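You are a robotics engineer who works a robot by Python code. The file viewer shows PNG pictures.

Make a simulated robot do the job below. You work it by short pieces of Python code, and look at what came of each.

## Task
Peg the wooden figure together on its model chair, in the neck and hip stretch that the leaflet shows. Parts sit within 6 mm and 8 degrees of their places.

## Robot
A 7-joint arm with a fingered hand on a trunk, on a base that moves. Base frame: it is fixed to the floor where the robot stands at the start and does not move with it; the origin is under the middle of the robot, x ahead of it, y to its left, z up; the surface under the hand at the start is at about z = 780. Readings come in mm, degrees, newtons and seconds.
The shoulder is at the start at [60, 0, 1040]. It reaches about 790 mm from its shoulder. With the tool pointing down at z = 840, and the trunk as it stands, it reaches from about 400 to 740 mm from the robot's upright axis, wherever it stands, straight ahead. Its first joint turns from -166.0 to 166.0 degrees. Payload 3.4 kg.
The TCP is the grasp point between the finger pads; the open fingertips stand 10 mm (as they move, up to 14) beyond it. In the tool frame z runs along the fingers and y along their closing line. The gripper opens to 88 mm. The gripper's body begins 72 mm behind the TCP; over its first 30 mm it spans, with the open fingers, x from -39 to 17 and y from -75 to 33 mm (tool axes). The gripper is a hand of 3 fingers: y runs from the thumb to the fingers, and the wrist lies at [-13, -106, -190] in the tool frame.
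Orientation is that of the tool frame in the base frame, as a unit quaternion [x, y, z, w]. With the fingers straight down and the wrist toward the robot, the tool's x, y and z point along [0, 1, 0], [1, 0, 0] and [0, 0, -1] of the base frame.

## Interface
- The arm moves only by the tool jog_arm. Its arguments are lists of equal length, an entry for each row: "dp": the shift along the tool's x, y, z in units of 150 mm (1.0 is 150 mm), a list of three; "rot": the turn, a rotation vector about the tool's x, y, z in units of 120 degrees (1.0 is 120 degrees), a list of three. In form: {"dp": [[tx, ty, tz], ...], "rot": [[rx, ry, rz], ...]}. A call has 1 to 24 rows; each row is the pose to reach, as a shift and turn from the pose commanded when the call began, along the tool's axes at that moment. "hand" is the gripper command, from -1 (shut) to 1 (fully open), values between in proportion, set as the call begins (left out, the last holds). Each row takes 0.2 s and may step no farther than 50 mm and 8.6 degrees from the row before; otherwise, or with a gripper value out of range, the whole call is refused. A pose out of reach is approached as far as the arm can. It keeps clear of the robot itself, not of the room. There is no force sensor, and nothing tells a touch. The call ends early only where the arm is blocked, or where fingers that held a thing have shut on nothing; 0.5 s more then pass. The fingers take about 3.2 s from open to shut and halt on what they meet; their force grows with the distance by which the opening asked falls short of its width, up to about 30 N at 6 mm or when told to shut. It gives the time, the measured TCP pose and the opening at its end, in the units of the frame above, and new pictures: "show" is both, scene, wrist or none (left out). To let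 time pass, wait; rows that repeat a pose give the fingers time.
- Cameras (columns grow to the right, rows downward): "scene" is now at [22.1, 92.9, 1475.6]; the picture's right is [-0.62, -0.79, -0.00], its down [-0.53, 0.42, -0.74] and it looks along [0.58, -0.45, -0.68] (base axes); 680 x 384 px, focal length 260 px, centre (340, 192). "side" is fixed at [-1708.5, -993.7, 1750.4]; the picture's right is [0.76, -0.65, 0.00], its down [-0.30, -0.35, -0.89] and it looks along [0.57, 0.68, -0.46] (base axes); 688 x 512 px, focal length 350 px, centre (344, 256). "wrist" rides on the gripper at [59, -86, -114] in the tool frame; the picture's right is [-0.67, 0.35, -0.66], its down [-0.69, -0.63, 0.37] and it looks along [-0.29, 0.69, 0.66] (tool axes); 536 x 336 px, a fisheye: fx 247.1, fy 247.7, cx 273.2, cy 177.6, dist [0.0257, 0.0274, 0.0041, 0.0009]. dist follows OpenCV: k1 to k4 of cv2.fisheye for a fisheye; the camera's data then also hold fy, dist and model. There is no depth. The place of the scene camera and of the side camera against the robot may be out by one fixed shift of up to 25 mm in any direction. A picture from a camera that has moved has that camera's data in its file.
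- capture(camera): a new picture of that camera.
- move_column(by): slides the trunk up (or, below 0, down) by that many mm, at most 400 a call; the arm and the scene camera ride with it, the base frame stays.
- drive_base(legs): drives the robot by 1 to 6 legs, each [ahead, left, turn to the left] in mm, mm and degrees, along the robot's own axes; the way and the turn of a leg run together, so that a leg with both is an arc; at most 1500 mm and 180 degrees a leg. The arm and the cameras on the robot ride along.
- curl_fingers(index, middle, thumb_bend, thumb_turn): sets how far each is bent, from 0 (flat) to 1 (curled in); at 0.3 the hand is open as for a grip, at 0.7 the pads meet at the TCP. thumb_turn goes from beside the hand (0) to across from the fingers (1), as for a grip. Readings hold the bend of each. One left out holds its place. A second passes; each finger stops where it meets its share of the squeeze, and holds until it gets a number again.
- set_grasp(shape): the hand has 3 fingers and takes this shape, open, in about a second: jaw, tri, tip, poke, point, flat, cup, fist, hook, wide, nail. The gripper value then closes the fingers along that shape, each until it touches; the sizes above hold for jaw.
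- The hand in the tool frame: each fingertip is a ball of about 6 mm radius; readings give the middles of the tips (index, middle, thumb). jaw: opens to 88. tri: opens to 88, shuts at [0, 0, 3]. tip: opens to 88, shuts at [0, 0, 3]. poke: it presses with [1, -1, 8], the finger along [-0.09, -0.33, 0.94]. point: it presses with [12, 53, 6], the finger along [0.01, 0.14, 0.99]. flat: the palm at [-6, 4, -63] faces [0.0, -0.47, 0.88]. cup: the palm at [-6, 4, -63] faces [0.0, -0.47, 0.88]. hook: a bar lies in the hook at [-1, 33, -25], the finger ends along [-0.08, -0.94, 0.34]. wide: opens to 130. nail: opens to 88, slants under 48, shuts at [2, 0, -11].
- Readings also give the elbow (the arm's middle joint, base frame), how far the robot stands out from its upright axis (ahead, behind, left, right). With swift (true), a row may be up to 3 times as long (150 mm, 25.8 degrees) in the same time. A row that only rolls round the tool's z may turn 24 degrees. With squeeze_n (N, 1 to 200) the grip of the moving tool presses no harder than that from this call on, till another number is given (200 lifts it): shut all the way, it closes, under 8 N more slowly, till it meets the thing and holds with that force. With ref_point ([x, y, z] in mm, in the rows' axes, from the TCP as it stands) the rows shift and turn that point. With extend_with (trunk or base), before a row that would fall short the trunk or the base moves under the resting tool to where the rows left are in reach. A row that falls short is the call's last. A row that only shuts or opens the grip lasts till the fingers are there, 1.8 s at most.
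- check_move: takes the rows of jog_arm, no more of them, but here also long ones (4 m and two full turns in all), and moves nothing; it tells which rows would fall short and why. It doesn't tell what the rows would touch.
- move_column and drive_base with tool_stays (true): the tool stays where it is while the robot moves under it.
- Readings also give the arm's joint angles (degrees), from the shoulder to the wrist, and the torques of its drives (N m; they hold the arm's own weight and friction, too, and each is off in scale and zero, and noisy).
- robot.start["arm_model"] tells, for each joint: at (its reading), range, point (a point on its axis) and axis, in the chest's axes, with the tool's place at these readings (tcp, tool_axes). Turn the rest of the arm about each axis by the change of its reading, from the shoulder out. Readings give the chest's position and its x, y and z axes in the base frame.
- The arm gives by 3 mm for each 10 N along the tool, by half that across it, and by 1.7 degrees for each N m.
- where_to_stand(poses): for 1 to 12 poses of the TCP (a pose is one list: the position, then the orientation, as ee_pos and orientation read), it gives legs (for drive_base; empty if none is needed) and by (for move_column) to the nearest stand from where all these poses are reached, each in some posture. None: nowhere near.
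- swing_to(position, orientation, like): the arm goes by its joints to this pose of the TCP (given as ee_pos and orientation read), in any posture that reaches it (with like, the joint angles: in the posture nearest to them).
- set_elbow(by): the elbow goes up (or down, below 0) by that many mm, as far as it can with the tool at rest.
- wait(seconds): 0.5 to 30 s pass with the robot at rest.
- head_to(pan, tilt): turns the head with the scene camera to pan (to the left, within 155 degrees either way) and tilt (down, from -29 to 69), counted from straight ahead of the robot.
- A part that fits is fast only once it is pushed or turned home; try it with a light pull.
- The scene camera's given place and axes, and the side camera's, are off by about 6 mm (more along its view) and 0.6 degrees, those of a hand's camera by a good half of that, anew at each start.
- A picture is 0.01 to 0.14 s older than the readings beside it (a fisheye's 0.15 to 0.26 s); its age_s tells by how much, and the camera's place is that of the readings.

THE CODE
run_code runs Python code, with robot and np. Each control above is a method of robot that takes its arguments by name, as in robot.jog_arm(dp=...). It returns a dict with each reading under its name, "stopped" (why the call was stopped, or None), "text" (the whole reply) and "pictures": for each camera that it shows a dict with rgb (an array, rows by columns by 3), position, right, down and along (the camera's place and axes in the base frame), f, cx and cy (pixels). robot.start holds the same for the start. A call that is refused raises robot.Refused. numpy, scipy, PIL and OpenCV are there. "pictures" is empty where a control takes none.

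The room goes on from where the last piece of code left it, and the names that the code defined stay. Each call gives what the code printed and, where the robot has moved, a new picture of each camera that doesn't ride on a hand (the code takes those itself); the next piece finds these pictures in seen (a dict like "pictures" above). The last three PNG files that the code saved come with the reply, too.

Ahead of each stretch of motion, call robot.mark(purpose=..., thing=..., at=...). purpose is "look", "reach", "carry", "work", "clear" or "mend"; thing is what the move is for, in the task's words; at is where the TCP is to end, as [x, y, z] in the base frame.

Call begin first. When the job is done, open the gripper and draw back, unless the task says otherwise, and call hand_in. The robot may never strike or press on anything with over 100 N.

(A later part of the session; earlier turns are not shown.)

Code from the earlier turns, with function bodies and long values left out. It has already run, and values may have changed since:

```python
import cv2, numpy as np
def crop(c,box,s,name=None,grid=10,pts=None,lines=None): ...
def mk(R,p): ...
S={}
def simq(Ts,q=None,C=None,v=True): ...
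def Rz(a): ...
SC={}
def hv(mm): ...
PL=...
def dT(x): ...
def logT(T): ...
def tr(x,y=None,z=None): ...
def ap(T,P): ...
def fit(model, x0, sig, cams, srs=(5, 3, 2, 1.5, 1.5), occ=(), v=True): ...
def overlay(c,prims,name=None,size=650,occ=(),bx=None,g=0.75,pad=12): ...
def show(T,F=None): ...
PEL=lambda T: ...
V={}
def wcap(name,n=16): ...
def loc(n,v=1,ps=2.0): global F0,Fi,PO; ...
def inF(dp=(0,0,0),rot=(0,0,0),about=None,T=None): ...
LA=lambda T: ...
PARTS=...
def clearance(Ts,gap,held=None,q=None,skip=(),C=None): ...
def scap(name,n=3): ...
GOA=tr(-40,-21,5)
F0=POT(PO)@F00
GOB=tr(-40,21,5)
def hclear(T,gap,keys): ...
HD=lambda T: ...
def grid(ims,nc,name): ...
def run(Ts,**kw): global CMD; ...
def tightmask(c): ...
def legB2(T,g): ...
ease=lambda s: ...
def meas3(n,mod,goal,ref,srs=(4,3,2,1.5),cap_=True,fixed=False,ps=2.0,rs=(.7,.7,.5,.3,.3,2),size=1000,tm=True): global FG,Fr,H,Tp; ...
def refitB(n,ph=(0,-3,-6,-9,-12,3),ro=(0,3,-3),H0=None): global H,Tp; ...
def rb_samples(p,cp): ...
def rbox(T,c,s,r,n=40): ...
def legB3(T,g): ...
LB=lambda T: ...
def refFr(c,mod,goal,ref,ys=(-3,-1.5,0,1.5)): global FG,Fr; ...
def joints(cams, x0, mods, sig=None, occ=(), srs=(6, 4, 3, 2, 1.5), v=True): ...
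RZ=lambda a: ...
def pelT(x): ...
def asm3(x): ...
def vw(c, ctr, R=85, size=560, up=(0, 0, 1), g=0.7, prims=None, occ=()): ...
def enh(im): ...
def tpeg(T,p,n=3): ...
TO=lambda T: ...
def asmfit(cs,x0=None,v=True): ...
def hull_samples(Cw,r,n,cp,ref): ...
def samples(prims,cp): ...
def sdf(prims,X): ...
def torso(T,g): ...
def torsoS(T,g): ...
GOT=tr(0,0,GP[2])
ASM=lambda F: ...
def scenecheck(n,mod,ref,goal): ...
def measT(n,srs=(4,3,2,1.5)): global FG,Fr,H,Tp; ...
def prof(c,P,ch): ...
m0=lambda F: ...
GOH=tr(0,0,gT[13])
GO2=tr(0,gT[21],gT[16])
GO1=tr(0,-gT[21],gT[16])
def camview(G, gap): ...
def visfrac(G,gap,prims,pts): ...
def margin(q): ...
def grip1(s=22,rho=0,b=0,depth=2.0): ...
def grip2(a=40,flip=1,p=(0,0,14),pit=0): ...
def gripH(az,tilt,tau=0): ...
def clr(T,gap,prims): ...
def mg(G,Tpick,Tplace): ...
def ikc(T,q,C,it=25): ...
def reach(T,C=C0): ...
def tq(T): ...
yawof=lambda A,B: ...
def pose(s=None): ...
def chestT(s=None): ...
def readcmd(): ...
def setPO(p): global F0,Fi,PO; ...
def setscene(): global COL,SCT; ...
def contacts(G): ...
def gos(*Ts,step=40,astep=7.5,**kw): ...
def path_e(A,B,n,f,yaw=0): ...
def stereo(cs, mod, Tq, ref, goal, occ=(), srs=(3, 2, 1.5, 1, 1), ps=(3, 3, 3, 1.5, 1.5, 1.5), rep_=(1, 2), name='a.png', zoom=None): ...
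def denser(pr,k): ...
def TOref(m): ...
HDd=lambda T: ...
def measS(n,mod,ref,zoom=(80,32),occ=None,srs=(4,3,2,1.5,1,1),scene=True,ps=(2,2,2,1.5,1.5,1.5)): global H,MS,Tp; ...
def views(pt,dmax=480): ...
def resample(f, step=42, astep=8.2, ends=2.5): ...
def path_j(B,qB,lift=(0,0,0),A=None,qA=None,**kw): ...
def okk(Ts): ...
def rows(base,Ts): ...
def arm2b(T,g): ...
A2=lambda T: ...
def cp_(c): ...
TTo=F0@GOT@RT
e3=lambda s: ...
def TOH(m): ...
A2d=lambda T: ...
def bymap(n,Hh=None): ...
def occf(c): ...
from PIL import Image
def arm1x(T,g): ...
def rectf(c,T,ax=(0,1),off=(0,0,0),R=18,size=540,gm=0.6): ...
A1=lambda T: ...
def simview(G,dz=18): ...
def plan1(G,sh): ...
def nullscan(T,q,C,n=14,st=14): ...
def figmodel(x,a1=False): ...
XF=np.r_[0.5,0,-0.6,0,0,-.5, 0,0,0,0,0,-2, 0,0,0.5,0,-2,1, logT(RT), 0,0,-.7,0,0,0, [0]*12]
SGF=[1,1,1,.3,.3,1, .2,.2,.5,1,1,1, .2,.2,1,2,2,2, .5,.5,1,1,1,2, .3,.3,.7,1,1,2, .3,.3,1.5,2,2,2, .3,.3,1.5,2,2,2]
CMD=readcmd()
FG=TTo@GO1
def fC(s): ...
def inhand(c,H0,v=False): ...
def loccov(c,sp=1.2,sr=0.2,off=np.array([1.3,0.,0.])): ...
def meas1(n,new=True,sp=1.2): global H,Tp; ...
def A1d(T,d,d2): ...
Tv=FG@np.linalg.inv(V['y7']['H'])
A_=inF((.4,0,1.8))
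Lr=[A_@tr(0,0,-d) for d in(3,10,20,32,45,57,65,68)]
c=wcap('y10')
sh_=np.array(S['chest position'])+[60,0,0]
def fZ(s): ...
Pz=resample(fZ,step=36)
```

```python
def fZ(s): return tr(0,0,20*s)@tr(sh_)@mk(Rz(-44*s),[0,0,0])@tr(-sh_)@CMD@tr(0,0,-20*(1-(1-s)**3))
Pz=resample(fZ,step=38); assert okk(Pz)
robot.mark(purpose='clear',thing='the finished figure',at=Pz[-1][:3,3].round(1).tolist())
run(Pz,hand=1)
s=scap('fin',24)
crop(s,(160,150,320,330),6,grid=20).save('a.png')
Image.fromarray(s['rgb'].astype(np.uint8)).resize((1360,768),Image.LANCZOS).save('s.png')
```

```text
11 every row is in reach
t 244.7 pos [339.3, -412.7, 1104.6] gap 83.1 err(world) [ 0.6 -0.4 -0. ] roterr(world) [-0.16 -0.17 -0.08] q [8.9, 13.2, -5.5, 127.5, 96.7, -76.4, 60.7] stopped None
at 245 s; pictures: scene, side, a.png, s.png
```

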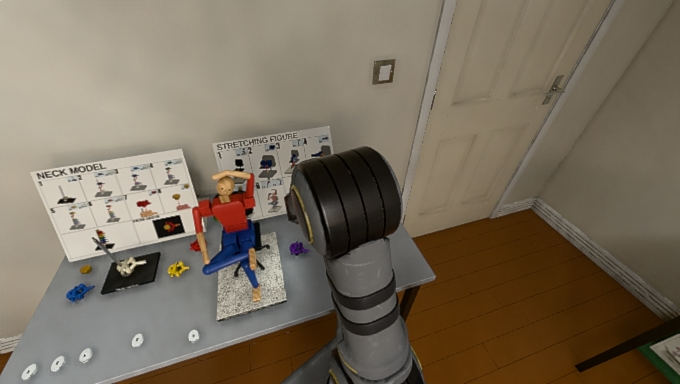

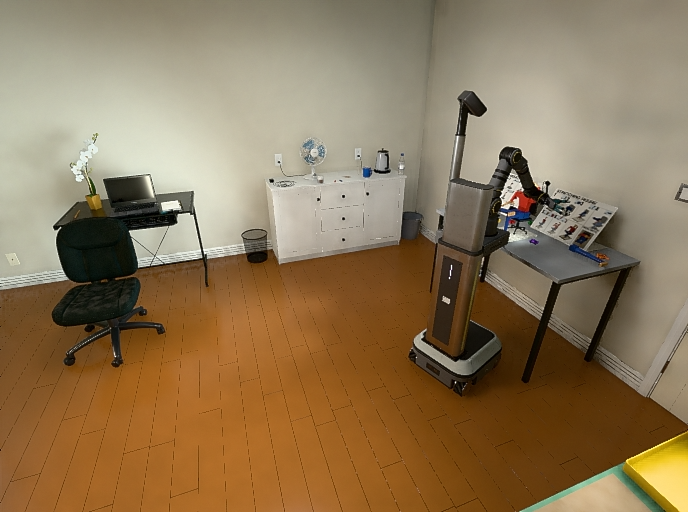

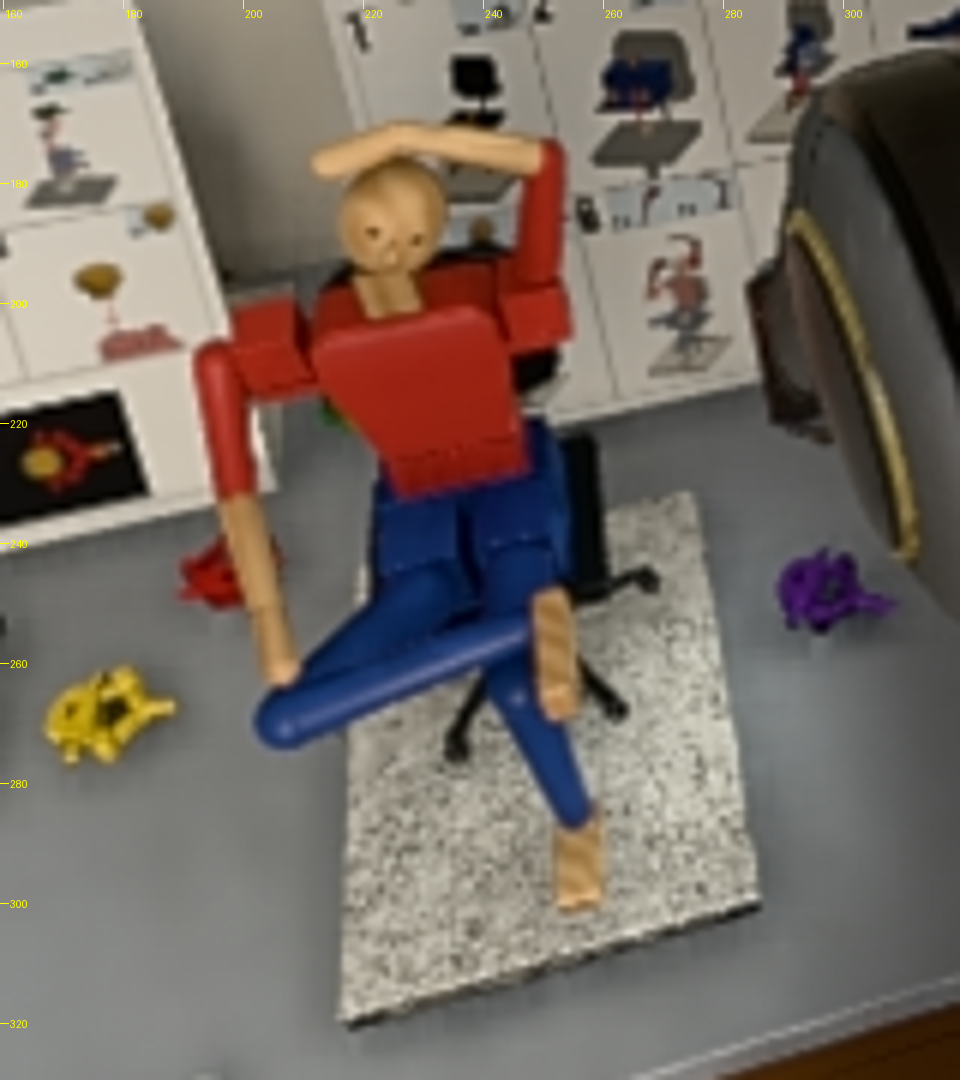

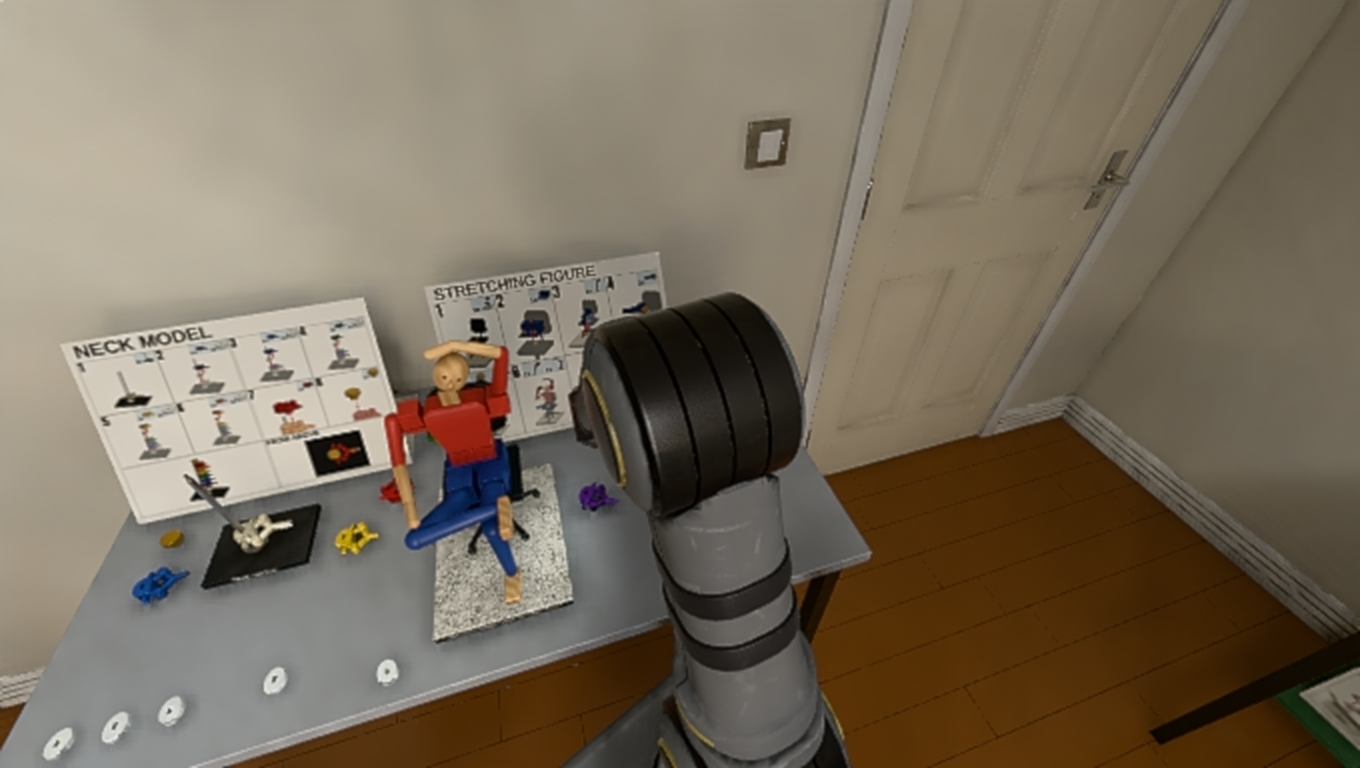

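```python
cs=[V['z3'],V['y10'],s]; ctrF=tr(ap(F0,[0,0,80])); ciF=np.linalg.inv(ctrF)
def mdF(x,c):
    i=[k for k,q in enumerate(cs) if q is c][0]; M=ctrF@dT(x[42+6*i:48+6*i])@ciF
    Fq=M@F0@dT(x[:6]); Tt=Fq@GOT@dT(x[18:24])
    p=PEL(Fq)[:3]+LA(Fq@GOA@dT(x[6:12]))+LB(Fq@GOB@dT(x[12:18]))+TO(Tt)[:4]+HD(Tt@GOH@dT(x[24:30]))[::2]+A2(Tt@GO2@dT(x[30:36]))
    return p+(A1(Tt@GO1@dT(x[36:42])) if i else [])
x0=np.r_[XF,np.zeros(18)]
x=fit(mdF,x0,SGF+[.5,.5,.5,.1,.1,.1]+[1.5,1.5,1.5,.2,.2,.2]+[4,4,4,.3,.3,.3],cs,srs=(4,3,2,1.5,1,1),v=False)
Fq=F0@dT(x[:6]); Tt=Fq@GOT@dT(x[18:24])
for n,T,G in[('hips',Fq,F0),('legA',Fq@GOA@dT(x[6:12]),F0@GOA),('legB',Fq@GOB@dT(x[12:18]),F0@GOB),('torso',Tt,F0@GOT),('head',Tt@GOH@dT(x[24:30]),F0@GOT@GOH),('arm2',Tt@GO2@dT(x[30:36]),F0@GOT@GO2),('arm1',Tt@GO1@dT(x[36:42]),F0@GOT@GO1)]:
    l=logT(np.linalg.inv(G)@T); print(n,show(T,G),'|d| %.1f |rot| %.1f'%(np.linalg.norm(l[:3]),np.linalg.norm(l[3:])))
print(np.round(x.reshape(-1,6),1))
grid([overlay(q,mdF(x,q),size=800) for q in cs[1:]],2,'a.png')
print(PL['L1'].keys())
grid([crop(V['y10'],(225,190,310,275),8,grid=20).rotate(-75),crop(SC['z1'],(295,180,370,255),680/75,grid=20)],2,'b.png')
```

```text
hips ([0.3, -0.3, 0.5], [0.0, 0.1, -0.2]) |d| 0.6 |rot| 0.2
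legA ([-0.0, -0.1, -0.2], [0.3, -1.0, -2.6]) |d| 0.2 |rot| 2.8
legB ([0.4, -0.2, 0.7], [0.4, -3.2, 0.1]) |d| 0.8 |rot| 3.3
torso ([0.4, -0.2, -0.3], [0.1, -0.3, 0.3]) |d| 0.5 |rot| 0.5
head ([-0.1, -0.1, -0.4], [0.3, 0.2, -1.0]) |d| 0.4 |rot| 1.1
arm2 ([-0.2, -0.9, 1.1], [-1.7, -2.1, -1.8]) |d| 1.5 |rot| 3.2
arm1 ([0.3, -0.2, 0.6], [-0.6, -0.9, 0.0]) |d| 0.7 |rot| 1.1
[[ 0.3 -0.3  0.5  0.   0.1 -0.2]
 [-0.2  0.  -0.7  0.2 -1.1 -2.5]
 [ 0.  -0.   0.1  0.3 -3.3  0.3]
 [ 0.1  0.1 -0.7  0.1 -0.4  0.5]
 [ 0.1  0.3 -0.1  0.2  0.5 -1.3]
 [ 0.1 -0.5  1.2 -1.9 -1.7 -2.1]
 [ 0.   0.2  1.  -0.7 -0.6 -0.3]
 [ 0.  -0.   0.3 -0.   0.   0. ]
 [-1.  -0.3 -0.7  0.1 -0.   0. ]
 [-0.6  1.   5.2  0.   0.  -0.1]]
dict_keys(['o', 'ex', 'ey', 'w', 'h', 'hs', 'sp'])
at 245 s; pictures: a.png, b.png
```

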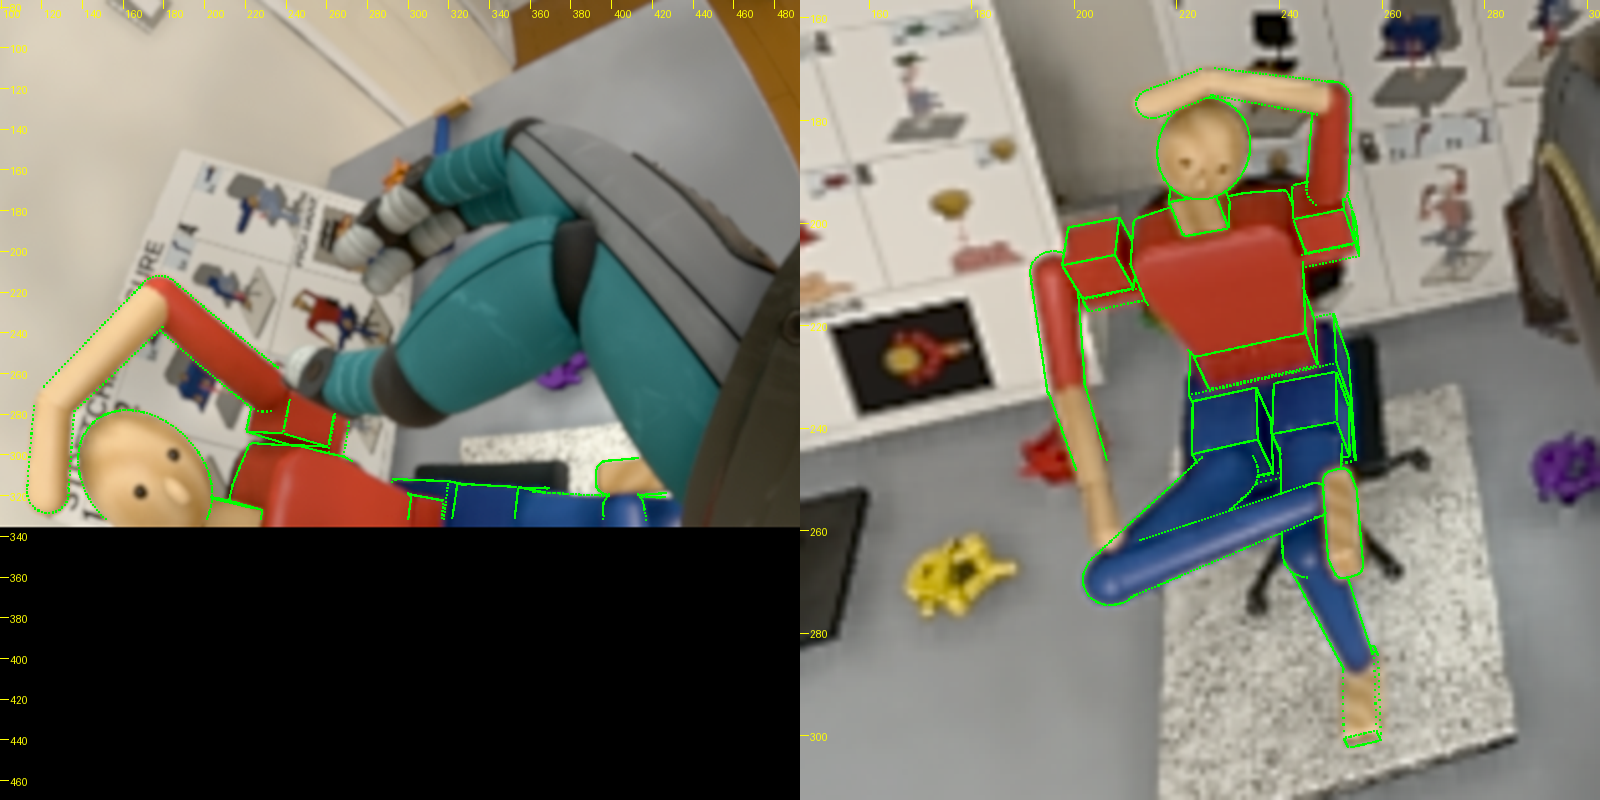

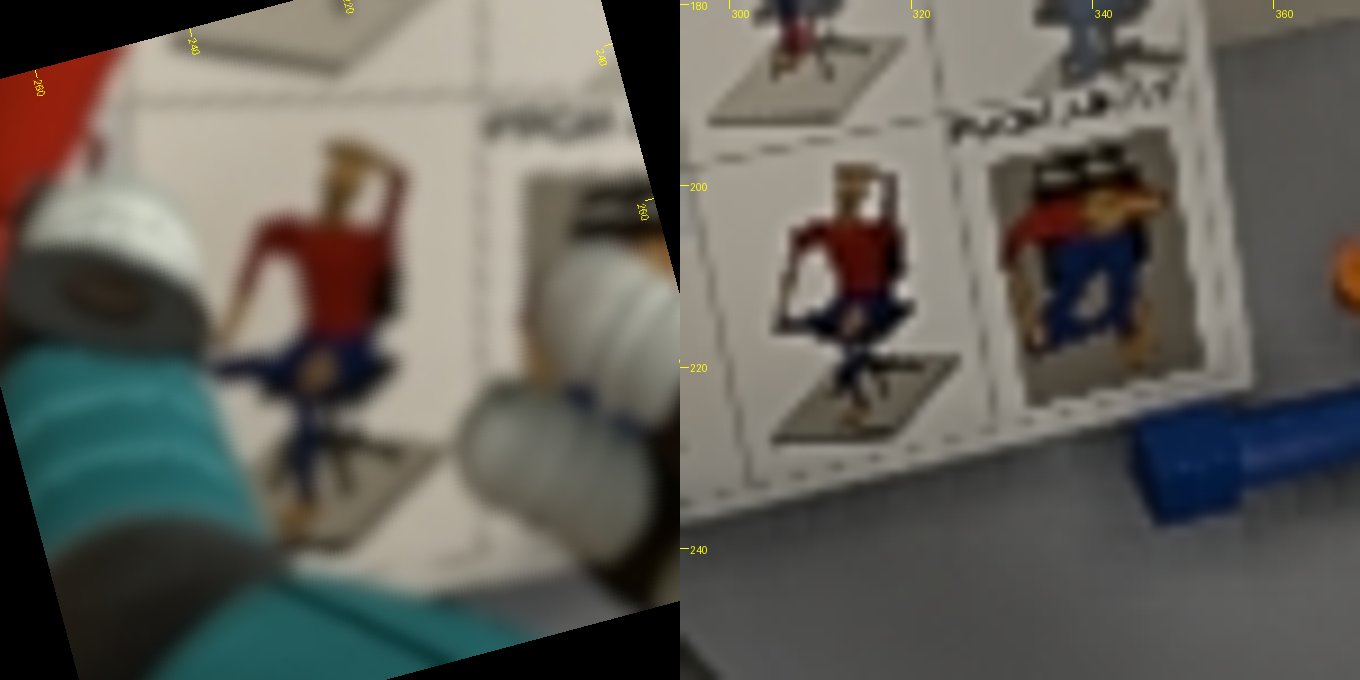

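Request:
hand_in()

```text
Handed in.
```

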